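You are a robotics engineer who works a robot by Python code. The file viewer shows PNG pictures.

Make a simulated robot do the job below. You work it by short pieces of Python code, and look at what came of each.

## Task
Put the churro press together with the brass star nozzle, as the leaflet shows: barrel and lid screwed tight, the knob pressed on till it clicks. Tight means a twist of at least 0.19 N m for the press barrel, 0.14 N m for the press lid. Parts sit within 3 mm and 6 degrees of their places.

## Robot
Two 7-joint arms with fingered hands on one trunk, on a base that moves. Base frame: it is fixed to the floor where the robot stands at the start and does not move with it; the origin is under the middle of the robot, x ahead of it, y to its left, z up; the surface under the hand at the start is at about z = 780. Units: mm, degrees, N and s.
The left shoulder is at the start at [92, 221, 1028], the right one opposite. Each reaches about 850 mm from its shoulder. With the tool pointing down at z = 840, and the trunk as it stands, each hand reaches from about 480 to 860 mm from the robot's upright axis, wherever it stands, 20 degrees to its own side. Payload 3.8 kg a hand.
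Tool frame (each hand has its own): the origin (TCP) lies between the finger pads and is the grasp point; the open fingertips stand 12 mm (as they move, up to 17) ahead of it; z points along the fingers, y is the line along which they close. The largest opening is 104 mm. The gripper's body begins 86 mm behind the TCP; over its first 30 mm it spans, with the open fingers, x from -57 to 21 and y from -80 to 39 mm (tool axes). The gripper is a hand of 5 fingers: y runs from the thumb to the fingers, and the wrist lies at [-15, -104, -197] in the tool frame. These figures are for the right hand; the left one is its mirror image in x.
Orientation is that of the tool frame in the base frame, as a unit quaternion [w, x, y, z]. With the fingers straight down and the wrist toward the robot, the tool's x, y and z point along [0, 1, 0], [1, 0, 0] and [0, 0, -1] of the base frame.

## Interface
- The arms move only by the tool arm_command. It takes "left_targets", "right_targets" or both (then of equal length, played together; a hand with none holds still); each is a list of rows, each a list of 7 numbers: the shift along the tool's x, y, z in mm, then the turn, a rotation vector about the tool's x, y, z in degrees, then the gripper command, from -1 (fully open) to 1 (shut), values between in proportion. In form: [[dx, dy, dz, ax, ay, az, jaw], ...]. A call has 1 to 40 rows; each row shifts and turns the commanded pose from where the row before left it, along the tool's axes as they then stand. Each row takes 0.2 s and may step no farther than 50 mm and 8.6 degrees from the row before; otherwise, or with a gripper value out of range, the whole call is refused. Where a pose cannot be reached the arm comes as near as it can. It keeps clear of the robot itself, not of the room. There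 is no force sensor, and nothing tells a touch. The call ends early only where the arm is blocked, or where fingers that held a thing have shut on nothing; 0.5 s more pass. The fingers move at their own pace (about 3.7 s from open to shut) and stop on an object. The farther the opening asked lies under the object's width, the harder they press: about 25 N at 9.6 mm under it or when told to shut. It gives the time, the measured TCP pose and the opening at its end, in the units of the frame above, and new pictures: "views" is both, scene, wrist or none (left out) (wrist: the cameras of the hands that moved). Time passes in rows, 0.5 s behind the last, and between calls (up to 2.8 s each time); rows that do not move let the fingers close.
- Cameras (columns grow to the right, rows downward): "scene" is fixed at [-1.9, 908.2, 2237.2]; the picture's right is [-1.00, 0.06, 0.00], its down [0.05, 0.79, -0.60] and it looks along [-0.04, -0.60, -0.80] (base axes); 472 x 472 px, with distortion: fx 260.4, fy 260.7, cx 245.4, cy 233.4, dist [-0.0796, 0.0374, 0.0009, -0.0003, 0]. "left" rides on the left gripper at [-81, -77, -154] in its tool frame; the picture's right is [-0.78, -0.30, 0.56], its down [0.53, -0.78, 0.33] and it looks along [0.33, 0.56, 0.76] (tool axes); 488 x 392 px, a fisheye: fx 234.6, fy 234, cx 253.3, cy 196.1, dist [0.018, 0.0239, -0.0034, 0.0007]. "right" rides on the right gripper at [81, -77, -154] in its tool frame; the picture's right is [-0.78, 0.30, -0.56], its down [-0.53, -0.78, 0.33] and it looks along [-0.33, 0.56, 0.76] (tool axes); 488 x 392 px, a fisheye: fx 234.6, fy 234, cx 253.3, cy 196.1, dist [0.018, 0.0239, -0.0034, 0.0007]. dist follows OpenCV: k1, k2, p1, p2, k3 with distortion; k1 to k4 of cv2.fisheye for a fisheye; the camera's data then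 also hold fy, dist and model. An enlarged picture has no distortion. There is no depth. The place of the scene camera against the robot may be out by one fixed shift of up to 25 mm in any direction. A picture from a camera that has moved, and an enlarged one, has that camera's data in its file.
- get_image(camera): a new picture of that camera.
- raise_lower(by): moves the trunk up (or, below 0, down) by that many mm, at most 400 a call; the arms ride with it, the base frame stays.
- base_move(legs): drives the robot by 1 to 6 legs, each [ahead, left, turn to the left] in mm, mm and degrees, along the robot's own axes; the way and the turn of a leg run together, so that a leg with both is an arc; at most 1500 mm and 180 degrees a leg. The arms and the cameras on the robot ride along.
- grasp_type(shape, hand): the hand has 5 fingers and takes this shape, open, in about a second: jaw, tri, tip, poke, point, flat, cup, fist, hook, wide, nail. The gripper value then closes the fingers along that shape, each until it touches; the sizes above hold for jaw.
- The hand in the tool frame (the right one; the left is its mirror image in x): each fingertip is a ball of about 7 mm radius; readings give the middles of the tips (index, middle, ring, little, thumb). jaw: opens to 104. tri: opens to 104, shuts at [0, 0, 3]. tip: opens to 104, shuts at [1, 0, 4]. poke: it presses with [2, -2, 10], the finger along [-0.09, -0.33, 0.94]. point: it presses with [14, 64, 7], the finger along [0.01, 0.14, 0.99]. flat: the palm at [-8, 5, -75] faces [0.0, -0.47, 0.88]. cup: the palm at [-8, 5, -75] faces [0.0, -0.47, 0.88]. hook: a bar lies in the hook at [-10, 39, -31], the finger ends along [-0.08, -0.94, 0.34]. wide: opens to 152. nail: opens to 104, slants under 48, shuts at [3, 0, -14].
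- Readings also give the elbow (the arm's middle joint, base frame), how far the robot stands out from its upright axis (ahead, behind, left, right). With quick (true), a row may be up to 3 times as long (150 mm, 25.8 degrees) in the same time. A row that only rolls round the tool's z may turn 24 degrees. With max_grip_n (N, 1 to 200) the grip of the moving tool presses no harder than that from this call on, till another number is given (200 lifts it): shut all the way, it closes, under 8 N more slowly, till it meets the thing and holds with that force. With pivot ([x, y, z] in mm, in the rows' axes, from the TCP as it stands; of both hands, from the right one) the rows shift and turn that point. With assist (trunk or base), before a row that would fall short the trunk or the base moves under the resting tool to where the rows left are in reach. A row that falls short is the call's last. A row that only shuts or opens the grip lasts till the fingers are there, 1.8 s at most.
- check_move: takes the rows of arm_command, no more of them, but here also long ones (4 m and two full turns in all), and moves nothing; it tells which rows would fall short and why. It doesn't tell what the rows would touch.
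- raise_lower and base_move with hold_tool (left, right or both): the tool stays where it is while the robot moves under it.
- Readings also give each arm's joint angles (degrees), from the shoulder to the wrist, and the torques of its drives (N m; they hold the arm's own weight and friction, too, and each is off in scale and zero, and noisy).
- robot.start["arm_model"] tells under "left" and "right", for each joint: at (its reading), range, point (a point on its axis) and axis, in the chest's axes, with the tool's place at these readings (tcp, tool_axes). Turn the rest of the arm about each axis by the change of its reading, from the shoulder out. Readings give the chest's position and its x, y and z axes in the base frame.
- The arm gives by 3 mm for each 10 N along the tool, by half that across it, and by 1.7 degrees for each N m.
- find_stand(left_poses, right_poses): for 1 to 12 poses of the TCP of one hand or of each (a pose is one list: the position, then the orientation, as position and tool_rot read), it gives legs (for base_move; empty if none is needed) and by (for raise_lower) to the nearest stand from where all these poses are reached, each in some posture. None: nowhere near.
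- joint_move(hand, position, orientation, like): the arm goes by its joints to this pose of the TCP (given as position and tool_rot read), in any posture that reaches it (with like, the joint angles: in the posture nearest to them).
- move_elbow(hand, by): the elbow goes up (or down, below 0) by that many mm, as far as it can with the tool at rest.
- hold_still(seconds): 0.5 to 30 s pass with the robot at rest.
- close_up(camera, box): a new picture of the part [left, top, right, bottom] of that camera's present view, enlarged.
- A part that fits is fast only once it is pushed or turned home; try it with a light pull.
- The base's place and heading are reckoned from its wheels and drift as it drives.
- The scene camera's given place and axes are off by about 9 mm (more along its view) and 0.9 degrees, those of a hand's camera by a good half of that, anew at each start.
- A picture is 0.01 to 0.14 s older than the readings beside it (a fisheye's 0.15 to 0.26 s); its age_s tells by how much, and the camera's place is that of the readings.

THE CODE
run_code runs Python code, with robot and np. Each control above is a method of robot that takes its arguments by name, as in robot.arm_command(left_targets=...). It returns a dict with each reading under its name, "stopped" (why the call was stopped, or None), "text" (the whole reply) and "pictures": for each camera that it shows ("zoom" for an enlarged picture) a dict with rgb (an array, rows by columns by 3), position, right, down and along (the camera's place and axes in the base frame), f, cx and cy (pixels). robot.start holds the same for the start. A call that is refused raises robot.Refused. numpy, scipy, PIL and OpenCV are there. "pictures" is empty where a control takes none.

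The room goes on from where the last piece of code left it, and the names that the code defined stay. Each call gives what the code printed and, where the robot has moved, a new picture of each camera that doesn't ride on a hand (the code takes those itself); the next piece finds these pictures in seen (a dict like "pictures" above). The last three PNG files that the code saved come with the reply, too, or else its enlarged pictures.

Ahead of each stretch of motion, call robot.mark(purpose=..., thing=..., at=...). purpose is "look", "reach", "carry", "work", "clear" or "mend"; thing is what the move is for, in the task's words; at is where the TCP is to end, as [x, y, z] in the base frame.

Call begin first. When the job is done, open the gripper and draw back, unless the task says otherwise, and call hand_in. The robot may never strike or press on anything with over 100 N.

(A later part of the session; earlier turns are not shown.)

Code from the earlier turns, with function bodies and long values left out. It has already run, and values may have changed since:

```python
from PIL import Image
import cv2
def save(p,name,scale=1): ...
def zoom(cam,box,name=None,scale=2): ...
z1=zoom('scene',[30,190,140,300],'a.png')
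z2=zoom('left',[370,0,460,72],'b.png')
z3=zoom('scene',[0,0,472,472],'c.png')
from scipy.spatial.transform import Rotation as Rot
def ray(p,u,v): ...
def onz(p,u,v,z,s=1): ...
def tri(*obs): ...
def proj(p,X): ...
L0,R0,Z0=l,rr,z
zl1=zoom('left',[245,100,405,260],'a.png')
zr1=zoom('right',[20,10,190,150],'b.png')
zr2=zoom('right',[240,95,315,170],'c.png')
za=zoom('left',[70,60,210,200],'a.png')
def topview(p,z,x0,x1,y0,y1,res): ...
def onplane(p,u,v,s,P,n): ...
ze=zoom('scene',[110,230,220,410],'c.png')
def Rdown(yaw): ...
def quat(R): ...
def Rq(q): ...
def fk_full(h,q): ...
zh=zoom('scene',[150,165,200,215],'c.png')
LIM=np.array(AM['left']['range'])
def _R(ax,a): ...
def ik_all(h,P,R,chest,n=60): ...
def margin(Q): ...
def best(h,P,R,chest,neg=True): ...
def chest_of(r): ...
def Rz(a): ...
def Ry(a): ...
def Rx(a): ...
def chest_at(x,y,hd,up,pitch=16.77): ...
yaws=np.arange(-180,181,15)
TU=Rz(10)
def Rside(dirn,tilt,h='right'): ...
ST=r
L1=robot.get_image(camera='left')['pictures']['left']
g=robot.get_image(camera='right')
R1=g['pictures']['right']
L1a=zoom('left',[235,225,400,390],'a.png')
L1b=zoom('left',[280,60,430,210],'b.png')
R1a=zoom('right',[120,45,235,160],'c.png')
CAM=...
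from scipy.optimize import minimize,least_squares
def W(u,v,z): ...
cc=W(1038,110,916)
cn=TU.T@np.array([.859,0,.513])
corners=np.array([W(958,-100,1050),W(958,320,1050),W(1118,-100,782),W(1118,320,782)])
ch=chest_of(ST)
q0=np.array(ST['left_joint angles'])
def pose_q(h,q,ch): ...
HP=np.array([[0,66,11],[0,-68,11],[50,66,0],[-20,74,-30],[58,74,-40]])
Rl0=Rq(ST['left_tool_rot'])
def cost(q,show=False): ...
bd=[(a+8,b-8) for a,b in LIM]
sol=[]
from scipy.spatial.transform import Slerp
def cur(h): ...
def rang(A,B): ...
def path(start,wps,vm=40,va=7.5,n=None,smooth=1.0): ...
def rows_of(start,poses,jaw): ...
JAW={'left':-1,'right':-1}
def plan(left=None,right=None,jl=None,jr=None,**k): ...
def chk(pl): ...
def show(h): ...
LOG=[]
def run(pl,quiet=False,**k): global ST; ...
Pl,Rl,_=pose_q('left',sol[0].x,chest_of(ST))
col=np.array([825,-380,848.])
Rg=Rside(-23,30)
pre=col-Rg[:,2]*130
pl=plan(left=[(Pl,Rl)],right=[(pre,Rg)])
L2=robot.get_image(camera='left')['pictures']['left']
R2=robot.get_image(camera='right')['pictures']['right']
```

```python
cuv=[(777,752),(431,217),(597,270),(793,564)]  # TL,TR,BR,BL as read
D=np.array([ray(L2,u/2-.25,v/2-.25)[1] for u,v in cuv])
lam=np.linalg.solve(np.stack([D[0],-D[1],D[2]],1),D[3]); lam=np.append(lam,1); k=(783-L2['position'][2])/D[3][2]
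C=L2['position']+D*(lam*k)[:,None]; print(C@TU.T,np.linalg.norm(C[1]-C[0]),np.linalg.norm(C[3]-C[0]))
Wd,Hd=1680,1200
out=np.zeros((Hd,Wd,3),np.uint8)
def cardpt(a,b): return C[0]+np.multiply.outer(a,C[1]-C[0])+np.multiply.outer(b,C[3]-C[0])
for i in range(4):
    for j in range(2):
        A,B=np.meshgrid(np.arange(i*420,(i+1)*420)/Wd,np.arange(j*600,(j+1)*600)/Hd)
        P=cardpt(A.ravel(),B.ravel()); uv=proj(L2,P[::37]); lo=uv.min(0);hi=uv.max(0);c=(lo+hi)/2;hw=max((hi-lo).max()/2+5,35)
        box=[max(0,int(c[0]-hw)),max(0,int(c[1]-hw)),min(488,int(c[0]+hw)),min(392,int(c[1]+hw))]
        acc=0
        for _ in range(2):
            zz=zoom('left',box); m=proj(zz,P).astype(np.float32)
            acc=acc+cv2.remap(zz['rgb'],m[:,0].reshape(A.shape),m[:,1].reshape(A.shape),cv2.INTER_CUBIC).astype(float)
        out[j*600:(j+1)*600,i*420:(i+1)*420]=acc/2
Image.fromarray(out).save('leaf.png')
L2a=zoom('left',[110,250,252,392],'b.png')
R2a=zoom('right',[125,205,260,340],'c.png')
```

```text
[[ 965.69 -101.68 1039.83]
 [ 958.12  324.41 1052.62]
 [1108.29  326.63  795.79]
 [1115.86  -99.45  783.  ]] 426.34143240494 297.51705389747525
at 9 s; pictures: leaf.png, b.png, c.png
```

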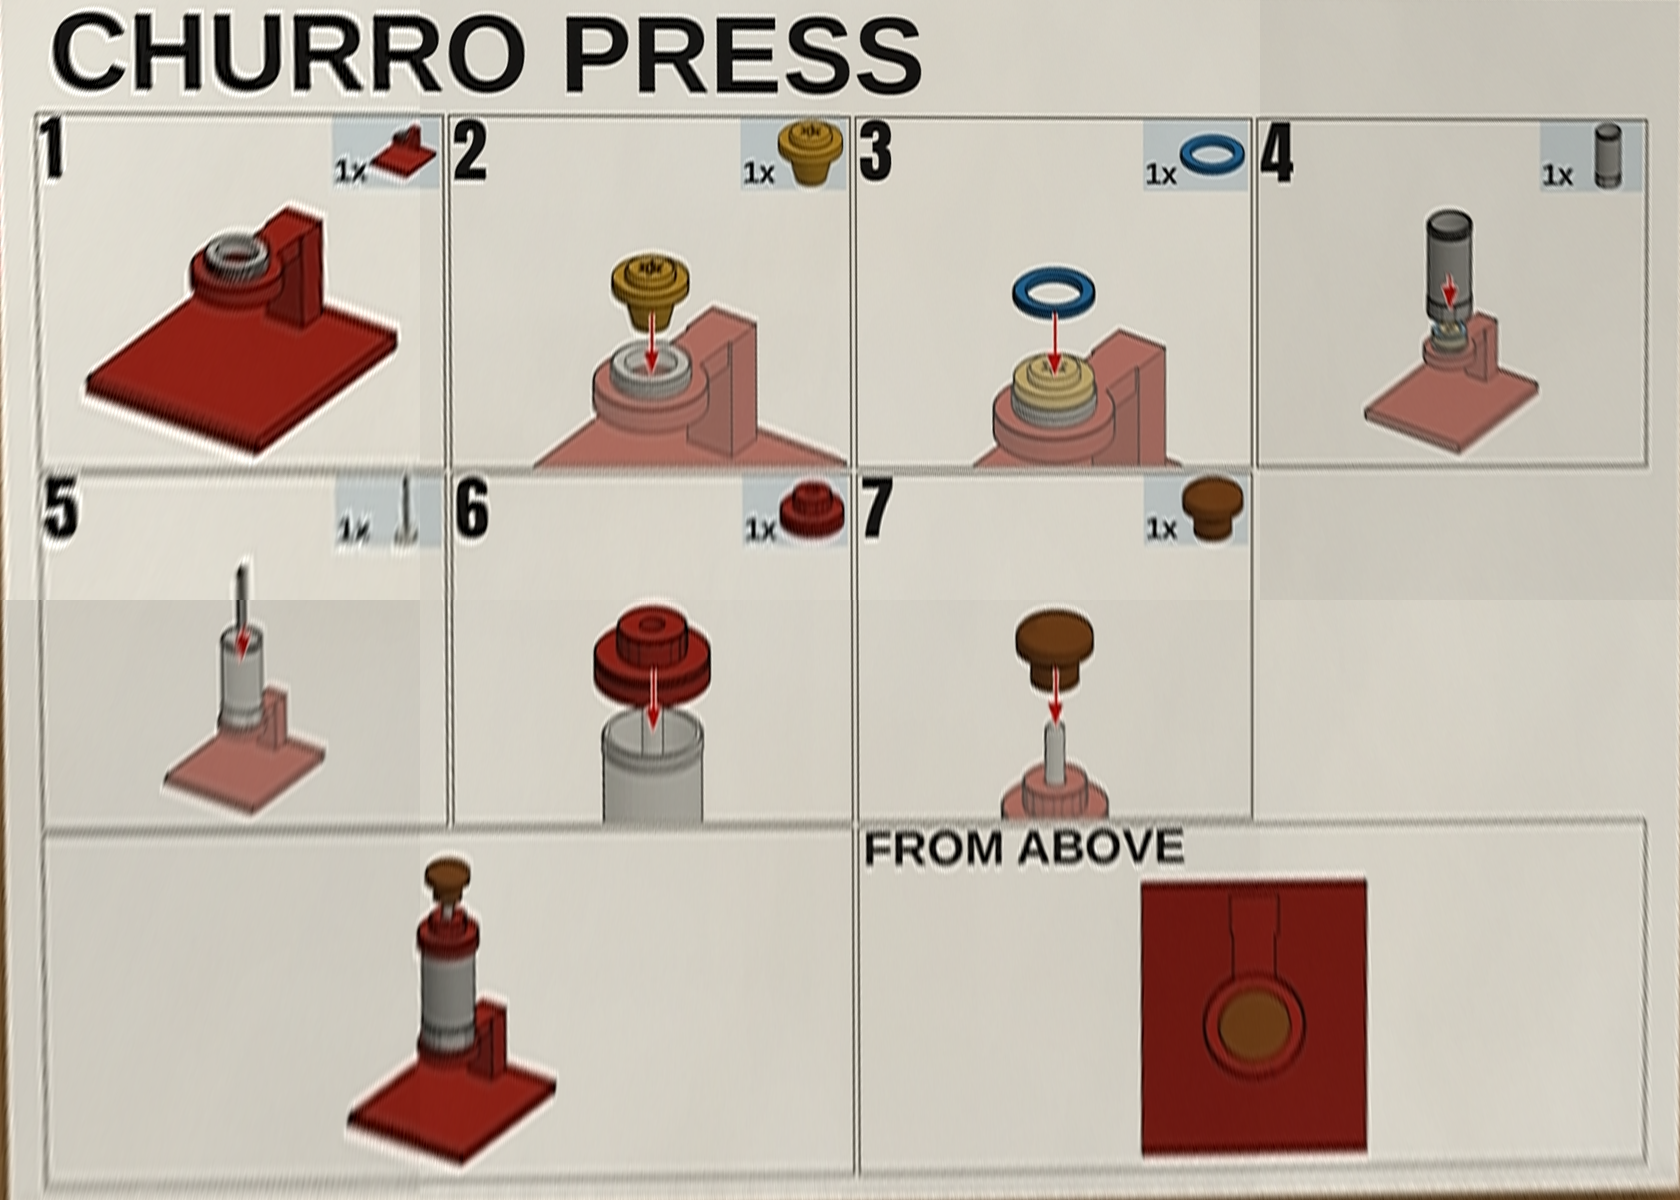

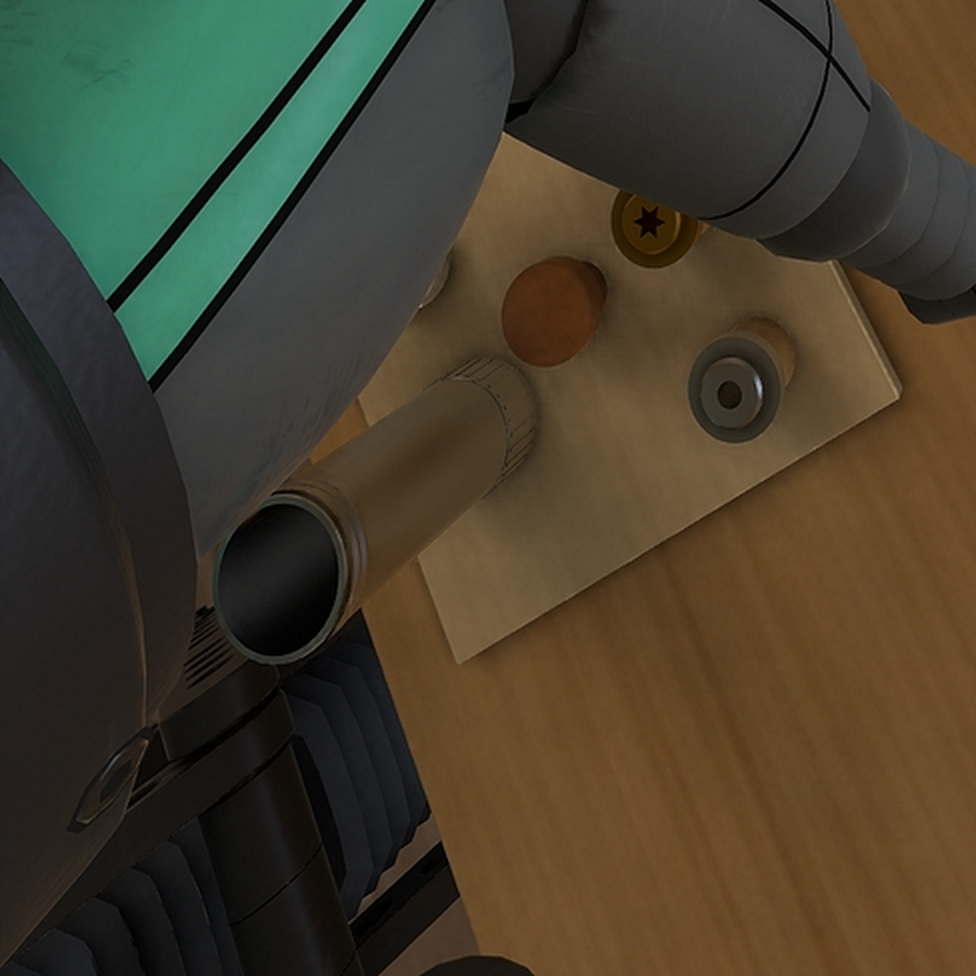

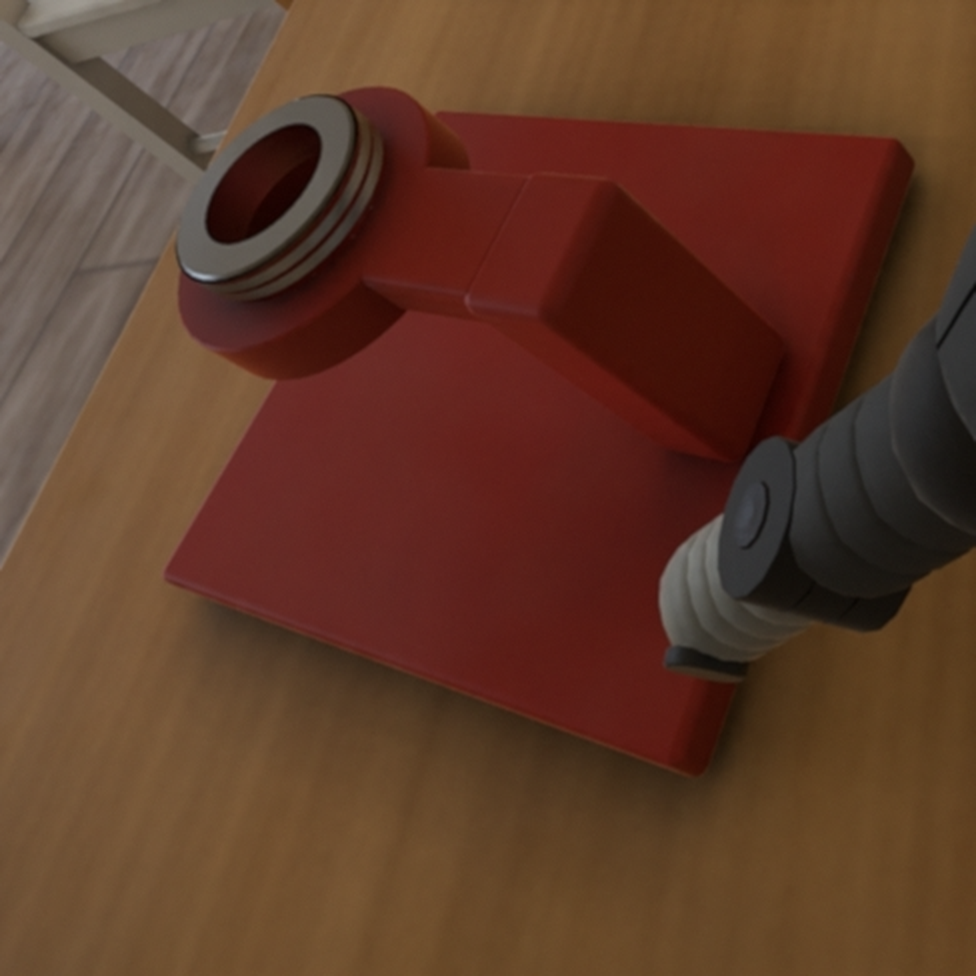

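```python
PIC={'zl1':(zl1,'left',0),'zr1':(zr1,'right',0),'zr2':(zr2,'right',0),'z2':(z2,'left',0),'L0':(L0,'left',0),'R0':(R0,'right',0),'Z0':(Z0,'scene',1),'z1':(z1,'scene',1),'z3':(z3,'scene',1),'zh':(zh,'scene',1),'ze':(ze,'scene',1),
'L1':(L1,'left',1),'L1a':(L1a,'left',1),'L1b':(L1b,'left',1),'L2':(L2,'left',1),'L2a':(L2a,'left',1),'R1':(R1,'right',1),'R1a':(R1a,'right',1),'R2':(R2,'right',1),'R2a':(R2a,'right',1)}
PTS=dict(
BFL=dict(zl1=(19,470),zr1=(592,538),Z0=(223,803)),
BFR=dict(zl1=(738,89),zr1=(925,859),L1a=(485,46),L2a=(899,397),Z0=(467,288),R1=(119,191)),
BNL=dict(zl1=(103,947),zr1=(134,553),L1a=(155,706),Z0=(655,847)),
BNR=dict(L1a=(775,532),L2a=(459,664),R0=(213,331),L0=(856,406)),
brass=dict(zl1=(436,289),zr1=(779,731),L1a=(313,215),L2a=(649,222),Z0=(441,429)),
steel=dict(zl1=(651,177),zr1=(861,809),L1a=(439,154),L2a=(729,395),Z0=(492,317),R1=(43,168)),
ring=dict(zl1=(114,496),zr1=(589,583),Z0=(343,706)),
lid=dict(zl1=(168,737),zr1=(376,582),L1a=(178,559),Z0=(563,696)),
rod=dict(zl1=(310,526),zr1=(468,503),L1a=(250,591),Z0=(579,410)),
barrel=dict(zl1=(648,422),zr1=(657,719),L1a=(458,501),L2a=(279,580),Z0=(642,312)),
head=dict(zr2=(781,278),z2=(257,585),z1=(675,186),L1b=(527,456),R1a=(739,399),R2a=(263,184)),
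colTL=dict(zr2=(527,370),L1b=(567,617),R1a=(510,485),R2a=(543,315),z2=(260,692)),
colTR=dict(zr2=(609,482),L1b=(640,591),R1a=(584,562),R2a=(610,182),z2=(332,657)),
colFL=dict(zr2=(577,340),L1b=(549,585),R1a=(560,459),R2a=(467,303)),
colFR=dict(zr2=(651,446),L1b=(619,556),R1a=(632,536),R2a=(533,175)),
sb=dict(zr2=(510,177),z2=(83,748),L1b=(352,522),R2a=(165,574),z1=(587,293)),
sc=dict(zr2=(825,622),z2=(332,609),L1b=(629,388),R1a=(908,655),R2a=(440,112)),
cNR=dict(z1=(671,398),zr2=(23,115),z2=(24,907),L1b=(312,756),R1a=(205,343),R2=(358,723),L2=(653,655)),
cNL=dict(zl1=(39,247),zr1=(767,572),L1a=(42,76),z1=(440,845)),
cTR=dict(L2=(777,754),L1b=(108,427),R0=(606,70),z1=(472,188)),
cTL=dict(L2=(429,216),za=(863,252),zr1=(839,179),z1=(170,663)),
TNL=dict(L0=(320,608),L2=(139,287),ze=(257,809)),
TFL=dict(L2=(454,71),zr1=(568,195)),
TNR=dict(R0=(603,690),R1=(472,740),R2=(835,185),zh=(720,519)),
TFR=dict(z2=(688,242),L1=(850,101),R1=(602,281),R2=(339,321)))
CAL={'left':np.zeros(6),'right':np.zeros(6),'scene':np.zeros(6)}; ODO=np.zeros(3)
def fix(p,cam,ep=1,cal=None,odo=None):
    c=(cal or CAL)[cam]; Rc=np.stack([p['right'],p['down'],p['along']],1); pos=p['position']+Rc@c[:3]; Rc=Rc@Rot.from_rotvec(np.radians(c[3:6])).as_matrix()
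    if ep==0:
        o=ODO if odo is None else odo; M=Rz(o[2]); pos=M@pos+[o[0],o[1],0]; Rc=M@Rc
    return dict(p,position=pos,right=Rc[:,0],down=Rc[:,1],along=Rc[:,2])
def bundle(verbose=True):
    global CAL,ODO,X3
    names=list(PTS); x0=[tri(*[(fix(*PIC[k]),*uv,2) for k,uv in PTS[n].items()])[0] for n in names]
    ob=[]
    for i,n in enumerate(names):
        for k,uv in PTS[n].items():
            p=PIC[k][0]; d=ray(p,uv[0]/2-.25,uv[1]/2-.25)[1]; Rc=np.stack([p['right'],p['down'],p['along']],1)
            dist=np.linalg.norm(x0[i]-p['position']); ob.append((i,k,Rc.T@d,np.sqrt(0.4**2+(dist*0.8/p['f'])**2+(dist*.001)**2)))
    def res(x,raw=False):
        cal={'left':x[:6],'right':x[6:12],'scene':x[12:18]}; X=x[21:].reshape(-1,3); F={k:fix(*v,cal=cal,odo=x[18:21]) for k,v in PIC.items()}; r=[]
        for i,k,dc,s in ob:
            p=F[k]; d=dc[0]*p['right']+dc[1]*p['down']+dc[2]*p['along']; r.append(np.cross(X[i]-p['position'],d)/(1 if raw else s))
        if raw: return np.linalg.norm(r,axis=1)
        return np.concatenate([np.ravel(r),x[:21]/np.array([4,4,5,.5,.5,.5]*2+[20,20,20,1,1,1]+[5,5,.5])])
    o=least_squares(res,np.concatenate([CAL['left'],CAL['right'],CAL['scene'],ODO,np.ravel(x0)]),loss='soft_l1',f_scale=2); x=o.x
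    CAL={'left':x[:6],'right':x[6:12],'scene':x[12:18]};ODO=x[18:21]; X3=dict(zip(names,x[21:].reshape(-1,3)))
    sd=np.sqrt(np.diag(np.linalg.inv(o.jac.T@o.jac)))
    print(CAL,ODO,'\nsd',sd[:21],'cost',o.cost,len(ob)); e=res(x,True)
    for i,n in enumerate(names):
        if verbose is True or n in verbose: print(n,X3[n],{k:round(float(ee),1) for (j,k,_,_),ee in zip(ob,e) if j==i})
bundle()
```

```text
Traceback (most recent call last):
  File "code17", line 56, in <module>
    bundle()
    ~~~~~~^^
  File "code17", line 38, in bundle
    names=list(PTS); x0=[tri(*[(fix(*PIC[k]),*uv,2) for k,uv in PTS[n].items()])[0] for n in names]
                                     ~~~^^^
KeyError: 'za'
at 9 s; pictures: none, as the robot has not moved
```

```python
PIC['za']=(za,'left',0); bundle()
```

```text
{'left': array([ 0.24,  2.62,  7.73, -0.08, -0.17, -0.33]), 'right': array([ 4.7 ,  1.61, -3.19, -0.46,  0.12,  0.11]), 'scene': array([-4.17,  8.2 , 10.56,  0.59,  0.64,  0.58])} [-1.75 -1.83  0.25] 
sd [2.2  1.15 2.25 0.12 0.17 0.08 0.88 1.61 2.99 0.13 0.11 0.13 7.66 9.54 6.85 0.26 0.24 0.21 1.39 1.25 0.09] cost 27.094103561622376 110
BFL [811.79 220.51 792.46] {'zl1': 0.5, 'zr1': 1.8, 'Z0': 0.4}
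BFR [ 749.44 -140.62  791.3 ] {'zl1': 0.5, 'zr1': 0.2, 'L1a': 0.4, 'L2a': 0.4, 'Z0': 0.2, 'R1': 1.0}
BNL [557.65 264.87 791.13] {'zl1': 0.5, 'zr1': 0.3, 'L1a': 0.8, 'Z0': 1.1}
BNR [496.13 -96.82 792.21] {'L1a': 1.6, 'L2a': 0.6, 'R0': 1.9, 'L0': 1.4}
brass [718.18   0.43 836.61] {'zl1': 0.3, 'zr1': 0.3, 'L1a': 0.1, 'L2a': 0.2, 'Z0': 0.8}
steel [704.25 -83.38 836.39] {'zl1': 0.4, 'zr1': 0.3, 'L1a': 0.6, 'L2a': 0.5, 'Z0': 0.8, 'R1': 2.8}
ring [747.47 171.74 808.46] {'zl1': 0.2, 'zr1': 1.3, 'Z0': 0.8}
lid [610.49 185.47 829.02] {'zl1': 0.3, 'zr1': 0.9, 'L1a': 0.8, 'Z0': 0.8}
rod [579.59  72.82 959.14] {'zl1': 0.3, 'zr1': 0.4, 'L1a': 0.5, 'Z0': 0.4}
barrel [568.82 -16.48 926.94] {'zl1': 0.1, 'zr1': 1.5, 'L1a': 0.5, 'L2a': 0.9, 'Z0': 1.3}
head [ 881.51 -402.17  889.94] {'zr2': 0.6, 'z2': 0.9, 'z1': 0.3, 'L1b': 1.0, 'R1a': 0.5, 'R2a': 0.2}
colTL [ 812.04 -357.62  875.82] {'zr2': 0.4, 'L1b': 0.8, 'R1a': 0.4, 'R2a': 0.1, 'z2': 4.2}
colTR [ 799.12 -383.01  877.32] {'zr2': 0.9, 'L1b': 0.2, 'R1a': 0.4, 'R2a': 0.2, 'z2': 2.0}
colFL [ 830.29 -365.37  876.62] {'zr2': 0.6, 'L1b': 0.6, 'R1a': 0.4, 'R2a': 0.3}
colFR [ 818.36 -390.88  877.52] {'zr2': 0.2, 'L1b': 0.3, 'R1a': 0.1, 'R2a': 0.1}
sb [ 988.37 -368.65  795.91] {'zr2': 0.2, 'z2': 2.0, 'L1b': 0.9, 'R2a': 0.4, 'z1': 0.9}
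sc [ 928.26 -501.91  798.22] {'zr2': 0.4, 'z2': 1.7, 'L1b': 0.6, 'R1a': 0.3, 'R2a': 0.2}
cNR [ 890.87 -253.12  782.77] {'z1': 0.8, 'zr2': 0.2, 'z2': 1.1, 'L1b': 0.5, 'R1a': 0.4, 'R2': 1.7, 'L2': 2.7}
cNL [955.44 159.85 783.94] {'zl1': 0.3, 'zr1': 0.3, 'L1a': 0.4, 'z1': 0.7}
cTR [ 933.16 -259.91 1042.72] {'L2': 0.4, 'L1b': 0.7, 'R0': 5.6, 'z1': 1.3}
cTL [ 996.06  154.66 1044.72] {'L2': 0.5, 'za': 0.1, 'zr1': 1.1, 'z1': 1.2}
TNL [587.58 692.62 780.71] {'L0': 3.7, 'L2': 3.4, 'ze': 2.8}
TFL [1261.78  585.46  771.59] {'L2': 1.5, 'zr1': 2.7}
TNR [ 347.92 -660.49  780.92] {'R0': 1.7, 'R1': 1.7, 'R2': 1.8, 'zh': 2.3}
TFR [1003.39 -766.06  788.31] {'z2': 1.5, 'L1': 2.9, 'R1': 1.7, 'R2': 0.9}
at 9 s; pictures: none, as the robot has not moved
```

```python
ch=chest_of(ST)
def yawmap(P,h='left'):
    s=''
    for a in yaws:
        m,q,el,d=best(h,P,Rdown(a),ch); s+=('#' if m>10 and d<605 else '+' if m>0 else '.') + ('|' if a==0 else '')
    return s
for u in (600,640,680):
    H=W(u,-140,0)
    for zz in (895,1010,1110,1200): print(u,zz,yawmap(H+[0,0,zz]))
    for dirn in (30,50,70):
        m,q,el,d=best('right',H+Rz(dirn)@[-70,0,858],Rside(dirn,20),ch); print('   right',dirn,round(m),q,el)
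for nm,zz in (('brass',832),('ring',808),('barrel',905),('rod',945),('lid',822),('rod',1190)): print(yawmap([*X3[nm][:2],zz]),nm)
colc=np.mean([X3[k] for k in ('colTL','colTR','colFL','colFR')],0); print(colc)
Rg=Rside(-24,20); Pg=np.array([*colc[:2],858])+Rz(-24)@[1.5,0,0]
print(best('right',Pg,Rg,ch))
Hw=W(650,-140,0); dw=50
slide=[(Pg+Rz(-24)@[-40,0,0],Rg),(Hw+Rz(dw)@[-71,0,858],Rside(dw,20))]
chk(plan(right=[(Pg-Rg[:,2]*50,Rg),(Pg,Rg)]+slide))
```

```text
600 895 #############|####+.+#####
600 1010 #############|#####+.+####
600 1110 #############|#####+...++#
600 1200 ++###########|###+.......+
   right 30 7 [158.32 137.24 137.03 136.96 -66.41 -56.26 160.06] [  63.47 -517.9   955.77]
   right 50 8 [  79.97   67.31 -137.03  136.01  -54.84  -63.55 -163.85] [ 256.11 -631.65 1107.14]
   right 70 18 [  81.13   76.71 -127.07  126.08  -79.99  -29.64 -142.08] [ 216.3  -641.97 1124.47]
640 895 #############|####+..++###
640 1010 #############|#####+.++++#
640 1110 +############|####+......+
640 1200 .+###########|###+........
   right 30 10 [ -8.78  44.88 -47.34 133.8  -57.17 -59.4  159.49] [ 110.79 -533.63  946.91]
   right 50 12 [-15.91  53.66 -27.41 131.6  -43.17 -27.28 155.7 ] [  98.18 -568.5   986.56]
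   right 70 24 [  80.57   72.55 -122.08  120.22  -79.14  -26.76 -138.16] [ 238.03 -638.01 1119.67]
680 895 +############|#####......+
680 1010 +############|####+......+
680 1110 .+###########|####........
680 1200 ..+##########|###+........
   right 30 14 [ -1.05  43.34 -47.34 129.65 -50.25 -58.24 157.41] [ 140.55 -532.8   938.38]
   right 50 18 [ -4.59  53.15 -32.39 126.33 -35.24 -27.07 152.24] [ 132.34 -571.55  977.28]
   right 70 30 [  75.09   69.04 -112.12  113.59  -81.19  -22.1  -133.54] [ 253.28 -632.42 1107.41]
#############|######++.+## brass
++++#########|##########++ ring
########++...|.++#+.+##### barrel
########++...|...+++.++### rod
#############|++####++.+## lid
.+++#########|####++...... rod
[ 814.95 -374.22  876.82]
(np.float64(18.14996168013667), array([  86.43,   -2.01, -127.07,   53.1 ,   37.14,  -93.73, -153.85]), array([ 469.04, -369.47, 1095.38]), np.float64(581.3082051544134))
{'right_targets': 16} every row is in reach
at 9 s; pictures: scene
```

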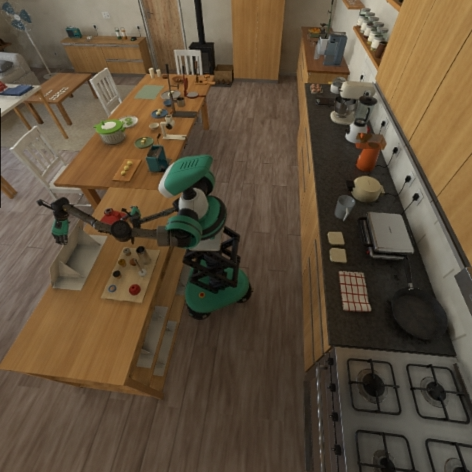

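```python
def jaw(g): return float(np.clip(1-2*g/104,-1,1))
def snap(cam,name=None,s=2):
    p=robot.get_image(camera=cam)['pictures'][cam]
    if name: save(p,name,s)
    return p
def look(cam,X,size,name=None,key=None):
    p=snap(cam); uv=proj(fix(p,cam),X)[0]; d=np.linalg.norm(np.array(X)-p['position']); hw=max(size/2/d*p['f'],12)
    Hh,Ww=p['rgb'].shape[:2]; c=np.clip(uv,hw,[Ww-hw,Hh-hw])
    z=zoom(cam,[max(0,int(c[0]-hw)),max(0,int(c[1]-hw)),min(Ww,int(c[0]+hw)),min(Hh,int(c[1]+hw))],name); z['st']=ST; z['cam']=cam
    if key: PIC[key]=(z,cam,1)
    return z
Pl0,Rl0=cur('left'); Rn=Rdown(-55); Ph=np.array([*X3['brass'][:2],950])
mid=(W(780,125,1110),Slerp([0,1],Rot.from_matrix([Rl0,Rn]))(.5).as_matrix())
pl=plan(left=[mid,(Ph,Rn)],right=[(Pg-Rg[:,2]*50,Rg),(Pg,Rg,20)],jr=jaw(60),jl=jaw(66)); r=chk(pl)
if 'every row' in r['text']:
    robot.mark(purpose='reach',thing='press stand',at=Pg.round().tolist())
    run(pl)
    a=look('right',Pg+[20,-10,10],200,'a.png','R3a'); b=look('left',Pg+[40,-20,-20],260,'b.png','L3b'); L3=snap('left','c.png'); PIC['L3']=(L3,'left',1)
```

```text
{'left_targets': 20, 'right_targets': 20} every row is in reach
left P [718.4   1.  951.5] z [0.001, -0.002, -1.0] yaw -54.7 gap 66.7 q [75.7, 69.4, -68.1, 109.1, 88.4, -57.2, -7.7] el [431.0, 318.8, 1127.8] 
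  tq [13.11, 3.3, 8.74, 0.64, 0.03, 0.63, 0.03] tips [[-5.5, 39.9, 4.8], [11.3, 39.8, 4.7], [27.7, 40.3, -0.4], [42.1, 42.2, -11.6], [-0.2, -40.4, 3.3]]
right P [ 815.4 -373.9  858.6] z [0.861, -0.381, -0.337] yaw -114.0 gap 60.3 q [48.4, -2.6, -49.9, 54.6, -44.9, -91.8, 172.7] el [394.5, -353.7, 958.3] 
  tq [14.27, -2.89, 2.79, 6.62, -1.09, -0.16, -0.23] tips [[6.7, 36.7, 4.2], [-10.6, 37.4, 3.2], [-27.1, 38.3, -0.6], [-42.5, 39.2, -11.6], [-0.1, -38.6, 3.2]]
{"left joints allow a turn about the tool's z of": [160.0, -170.0], "right joints allow a turn about the tool's z of": [10.0, -220.0]}
at 13 s; pictures: scene, a.png, b.png, c.png
```

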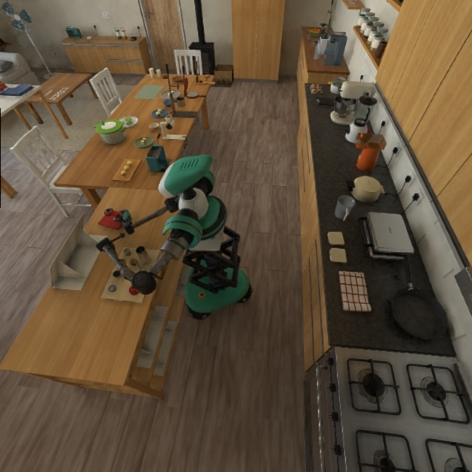

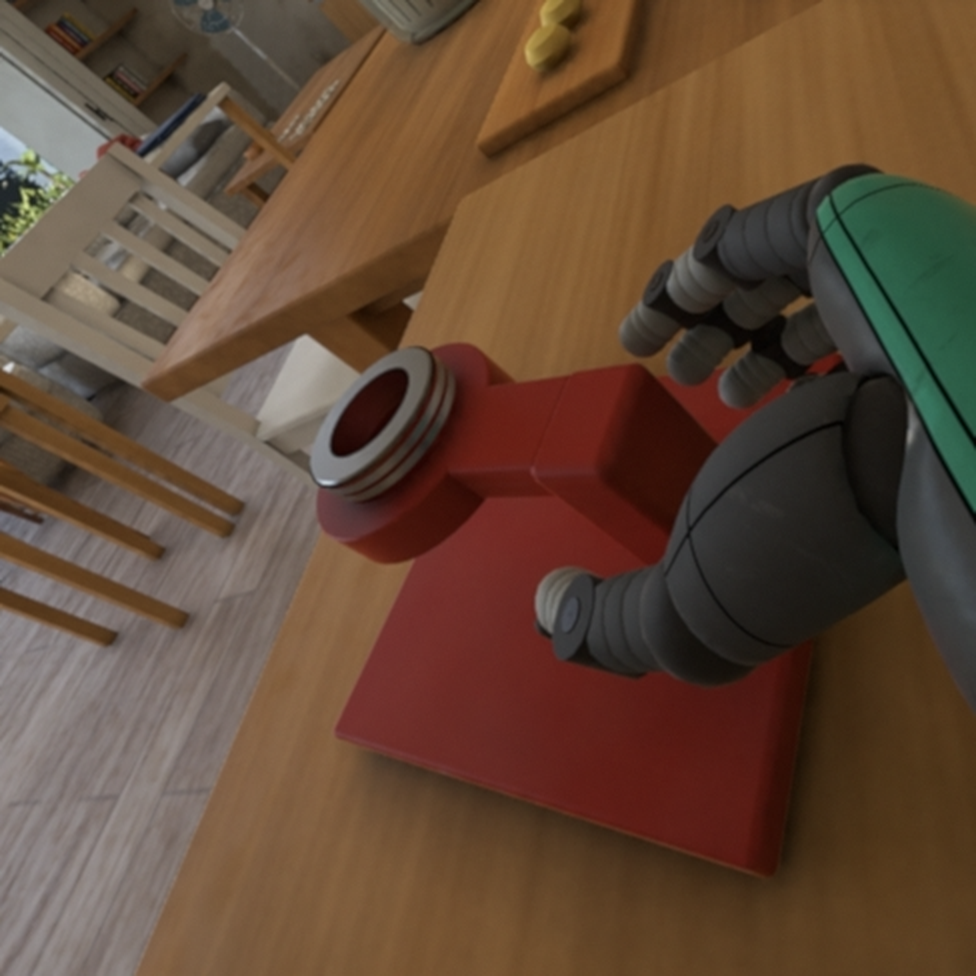

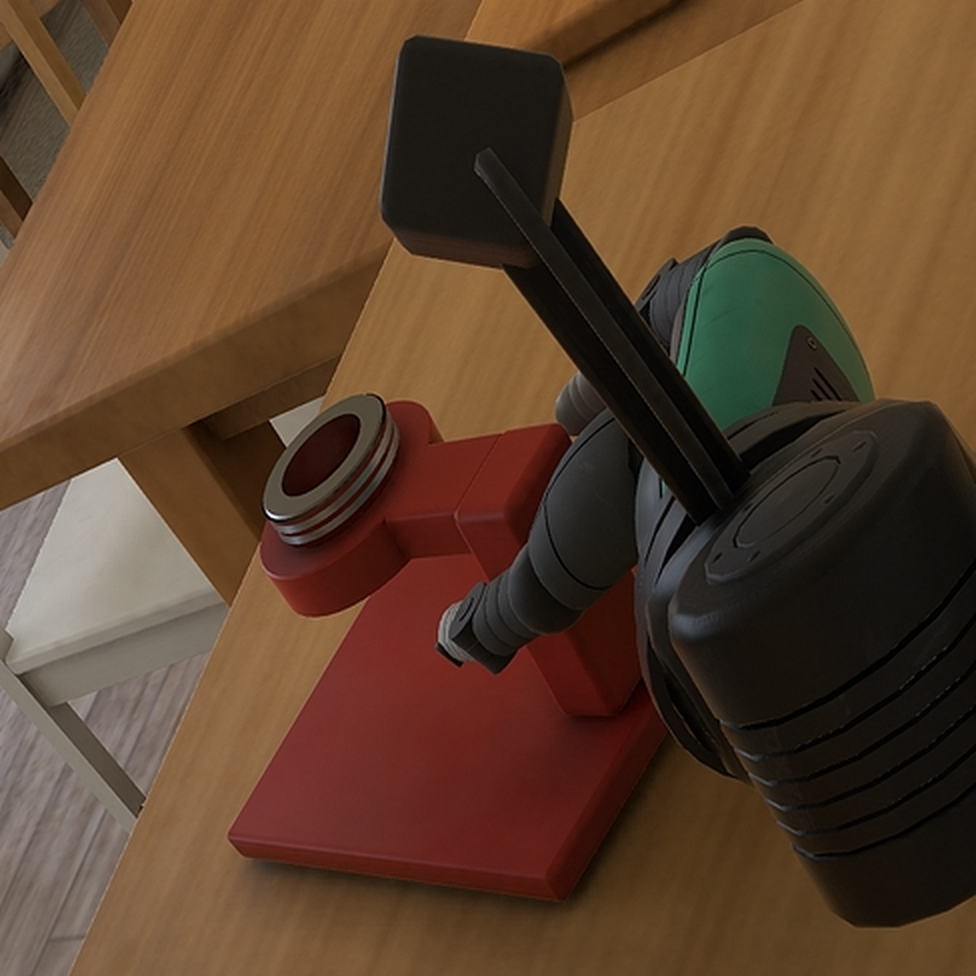

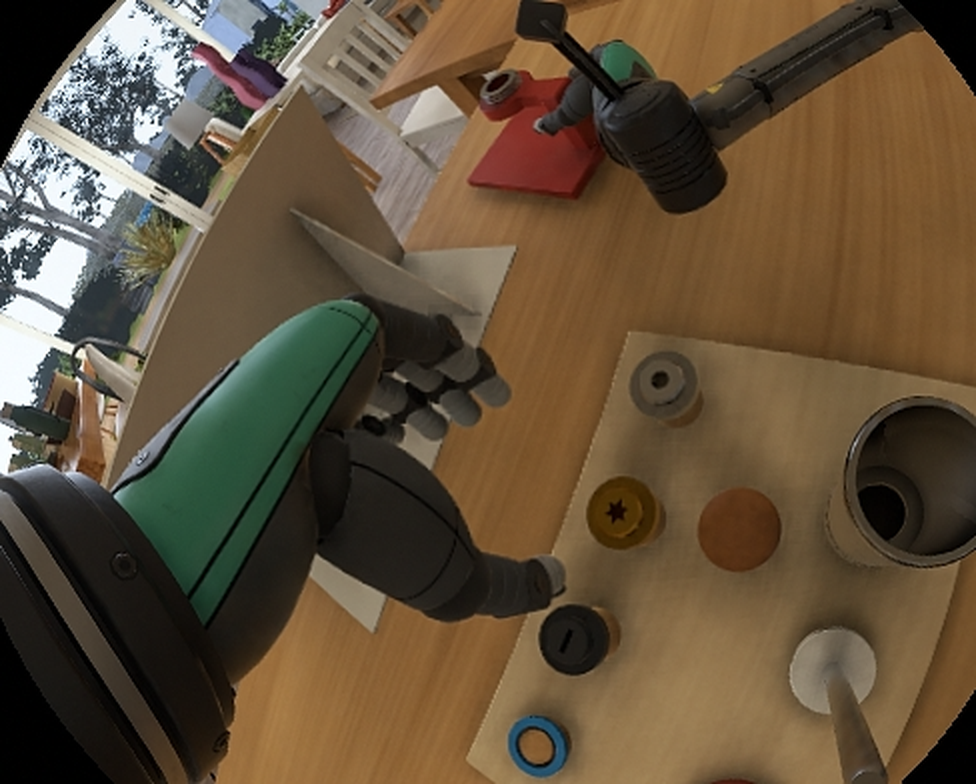

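```python
def grip(h,j,n=1,**k): return run({h+'_targets':[[0,0,0,0,0,0,j]]*n},**k)
robot.mark(purpose='reach',thing='press stand',at=Pg.round().tolist())
grip('right',1)
Pg1,Rg1=cur('right')
robot.mark(purpose='carry',thing='press stand',at=(W(660,-140,0)+Rz(60)@[-71,0,858]).round().tolist())
run({'right_targets':rows_of(cur('right'),[(Pg1+Rz(-24)@[-s,0,0],Rg1) for s in (2,6,10)],1)})
a=look('right',Pg+[20,-10,10],200,'a.png'); b=look('left',Pg+[40,-20,-20],260,'b.png')
c=look('left',[670,20,820],300,'c.png','L3a')
```

```text
right P [ 815.3 -375.3  857.4] z [0.861, -0.38, -0.338] yaw -113.9 gap 23.3 q [48.4, -2.6, -49.9, 54.4, -45.0, -91.8, 172.6] el [394.5, -353.7, 958.3] 
  tq [14.4, -4.67, 2.33, 7.08, -0.89, 0.25, -0.16] tips [[6.7, 19.8, 3.9], [-10.9, 21.3, 4.4], [-28.0, 20.4, -0.1], [-42.6, 14.4, -12.1], [-0.2, -21.2, 2.8]]
{"right joints allow a turn about the tool's z of": [10.0, -220.0]}
right P [ 814.3 -374.5  856. ] z [0.863, -0.379, -0.334] yaw -113.8 gap 21.7 q [47.5, -1.9, -50.1, 56.4, -45.5, -92.4, 172.3] el [391.5, -354.7, 955.6] 
  tq [9.23, -7.26, 0.43, 6.52, 0.12, -1.88, -0.19] tips [[6.7, 19.8, 3.9], [-11.6, 19.9, 4.1], [-27.8, 21.2, -0.6], [-42.6, 14.4, -12.1], [1.3, -21.2, 2.9]]
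{"right joints allow a turn about the tool's z of": [10.0, -230.0]}
at 16 s; pictures: scene, a.png, b.png, c.png
```

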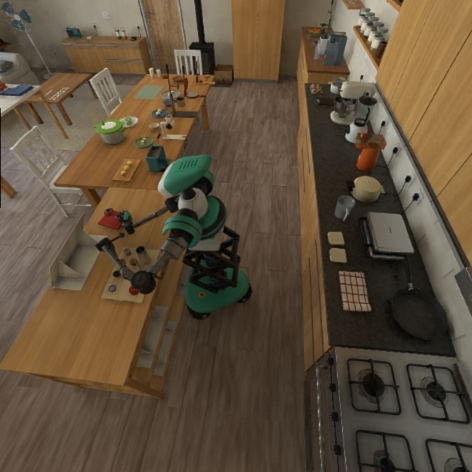

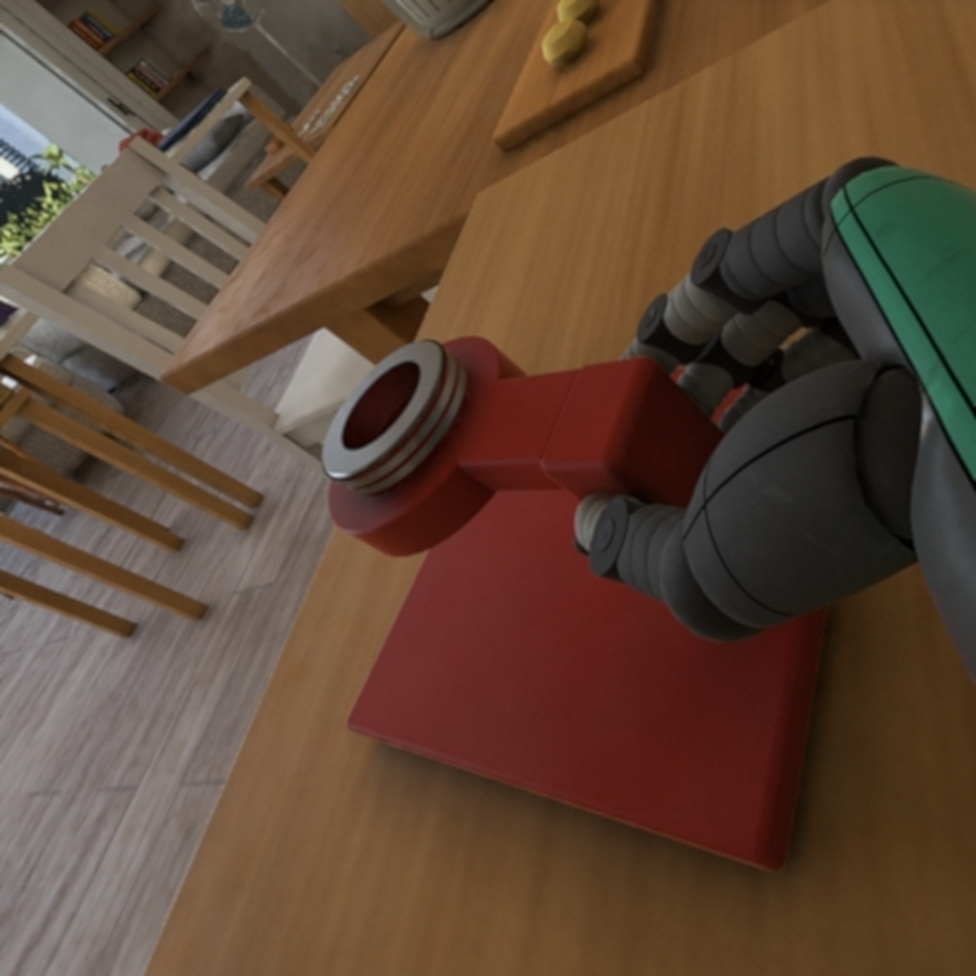

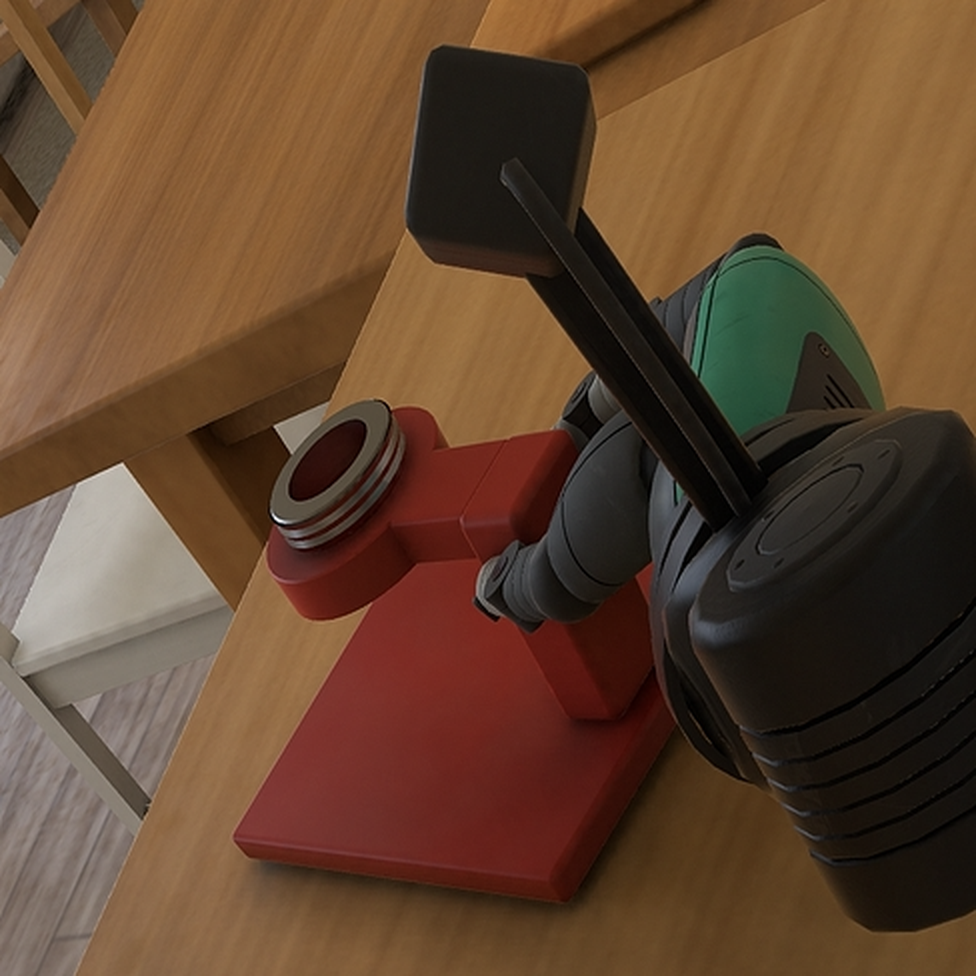

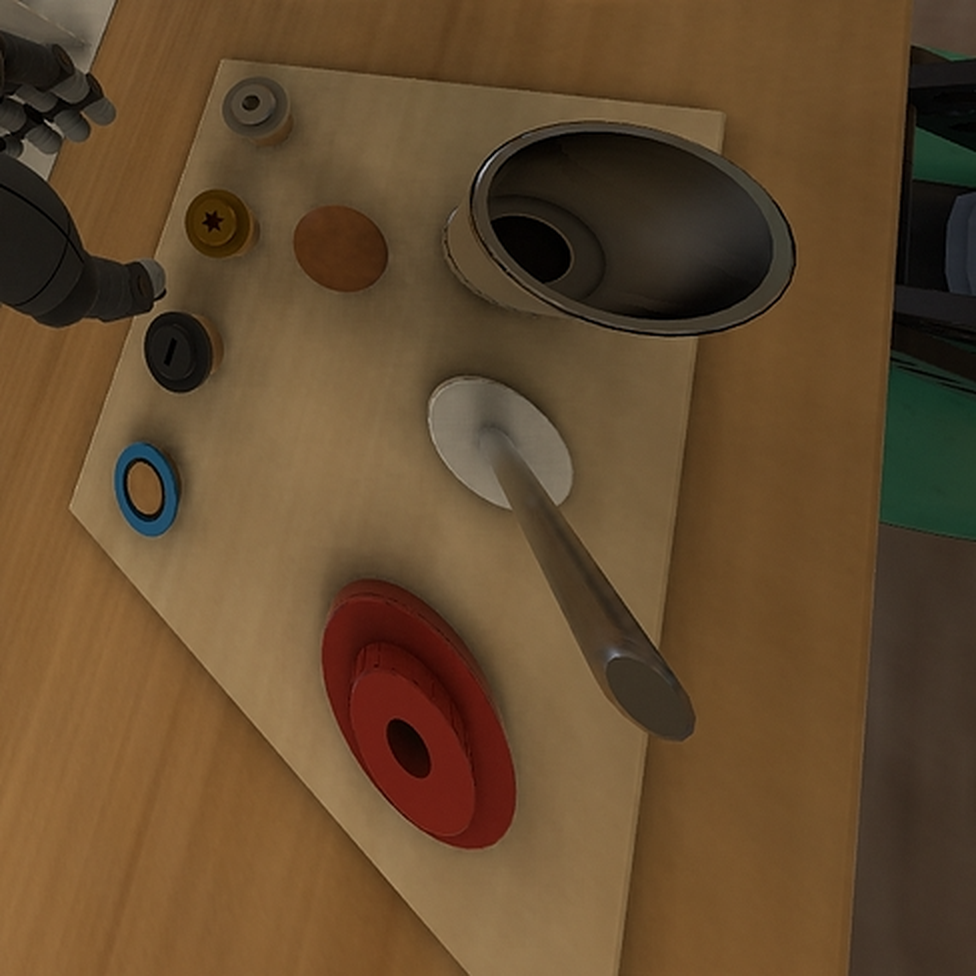

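```python
def wrench(h,s1,s0,full=False):
    ch=chest_of(s1); p,R,pts,axs=fk_full(h,s1[h+'_joint angles'])
    J=np.hstack([np.cross(axs,(p-pts)/1000)@ch[1].T,axs@ch[1].T]); dt=np.array(s1[h+'_joint torques'])-s0[h+'_joint torques']
    w=1/np.array([1,1,.7,.7,.15,.15,.1]); A=J if full else J[:,:3]
    return np.linalg.lstsq(A*w[:,None],dt*w,rcond=None)[0]
print('force by hand',wrench('right',LOG[-1],LOG[-3]),wrench('right',LOG[-1],LOG[-3],True),'after grip',wrench('right',LOG[-2],LOG[-3]))
for s in LOG[-3:]: print(s['chest position'],s['robot x, y, heading'],s['left_position'],s['left_tool_rot'])
p0=PIC['L3b'][0]; p1=b
print(p0['position'],p1['position'],p0['cx'],p1['cx'],p0['cy'],p1['cy'],p0['f'],p1['f'])
g0=cv2.cvtColor(p0['rgb'],cv2.COLOR_RGB2GRAY); g1=cv2.cvtColor(p1['rgb'],cv2.COLOR_RGB2GRAY)
pts=np.array([(228,838),(566,898),(270,505),(370,402),(300,612),(575,712),(118,459),(185,427),(230,603),(15,672),(140,810),(300,930),(700,900),(700,150),(850,120),(400,320)],np.float32)/2
q,s_,e=cv2.calcOpticalFlowPyrLK(g0,g1,pts,None,winSize=(25,25),maxLevel=1)
for u,v in zip(pts,q): print(u*2,(v-u)*2)
```

```text
force by hand [-15.72   7.64  -1.2 ] [-8.81 10.37 -3.43 -0.39 -0.02 -1.6 ] after grip [ 0.47  2.35 -0.33]
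[184.9, -128.5, 1170.7] [179.5, -127.1, -10.4] [718.4, 1.0, 951.5] [0.001, 0.953, 0.303, 0.0]
[184.9, -128.8, 1170.7] [179.6, -127.1, -10.4] [718.8, 0.6, 951.8] [0.002, 0.953, 0.304, -0.001]
[188.3, -129.2, 1169.5] [179.9, -127.2, -10.4] [721.8, -0.5, 950.7] [0.001, 0.953, 0.304, -0.002]
[ 609.1   17.3 1107. ] [ 612.2   14.9 1104.4] 174.6 175.1 743.8 740.3 673.5 664.2
[228. 838.] [5.65 1.3 ]
[566. 898.] [3.58 0.86]
[270. 505.] [6.68 4.33]
[370. 402.] [6.29 5.9 ]
[300. 612.] [6.68 3.45]
[575. 712.] [4.82 4.23]
[118. 459.] [5.74 4.5 ]
[185. 427.] [5.62 5.44]
[230. 603.] [4.91 3.9 ]
[ 15. 672.] [6.08 2.26]
[140. 810.] [5.37 2.09]
[300. 930.] [ 8.25 -7.13]
[700. 900.] [ 6.32 -9.76]
[700. 150.] [-25.45  80.54]
[850. 120.] [-32.65  99.03]
[400. 320.] [5.42 4.77]
at 16 s; pictures: none, as the robot has not moved
```

```python
def rel(h,steps,j=None,**k):
    R=cur(h)[1]; j=JAW[h] if j is None else j
    return run({h+'_targets':[[*map(float,R.T@np.array(s,float)),0,0,0,j] for s in steps]},**k)
REF=LOG[-3]
rel('right',[Rz(-24)@[-1,0,2.3]]*3)
print('force by hand',wrench('right',ST,REF),ST['chest position'])
b=look('left',Pg+[40,-20,-20],260,'b.png')
```

```text
right P [ 807.7 -372.5  858.9] z [0.859, -0.379, -0.343] yaw -114.0 gap 21.0 q [46.8, -1.4, -49.9, 58.6, -45.3, -93.5, 171.2] el [390.5, -359.8, 953.4] 
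  tq [14.68, -6.47, 2.01, 8.92, -1.93, -1.8, 0.12] tips [[6.7, 19.8, 3.9], [-11.8, 20.4, 4.5], [-27.7, 17.4, -0.9], [-42.6, 14.4, -12.1], [1.3, -21.2, 2.9]]
{"right joints allow a turn about the tool's z of": [20.0, -230.0]}
force by hand [-13.06   5.03   7.24] [188.1, -128.9, 1169.5]
at 17 s; pictures: scene, b.png
```

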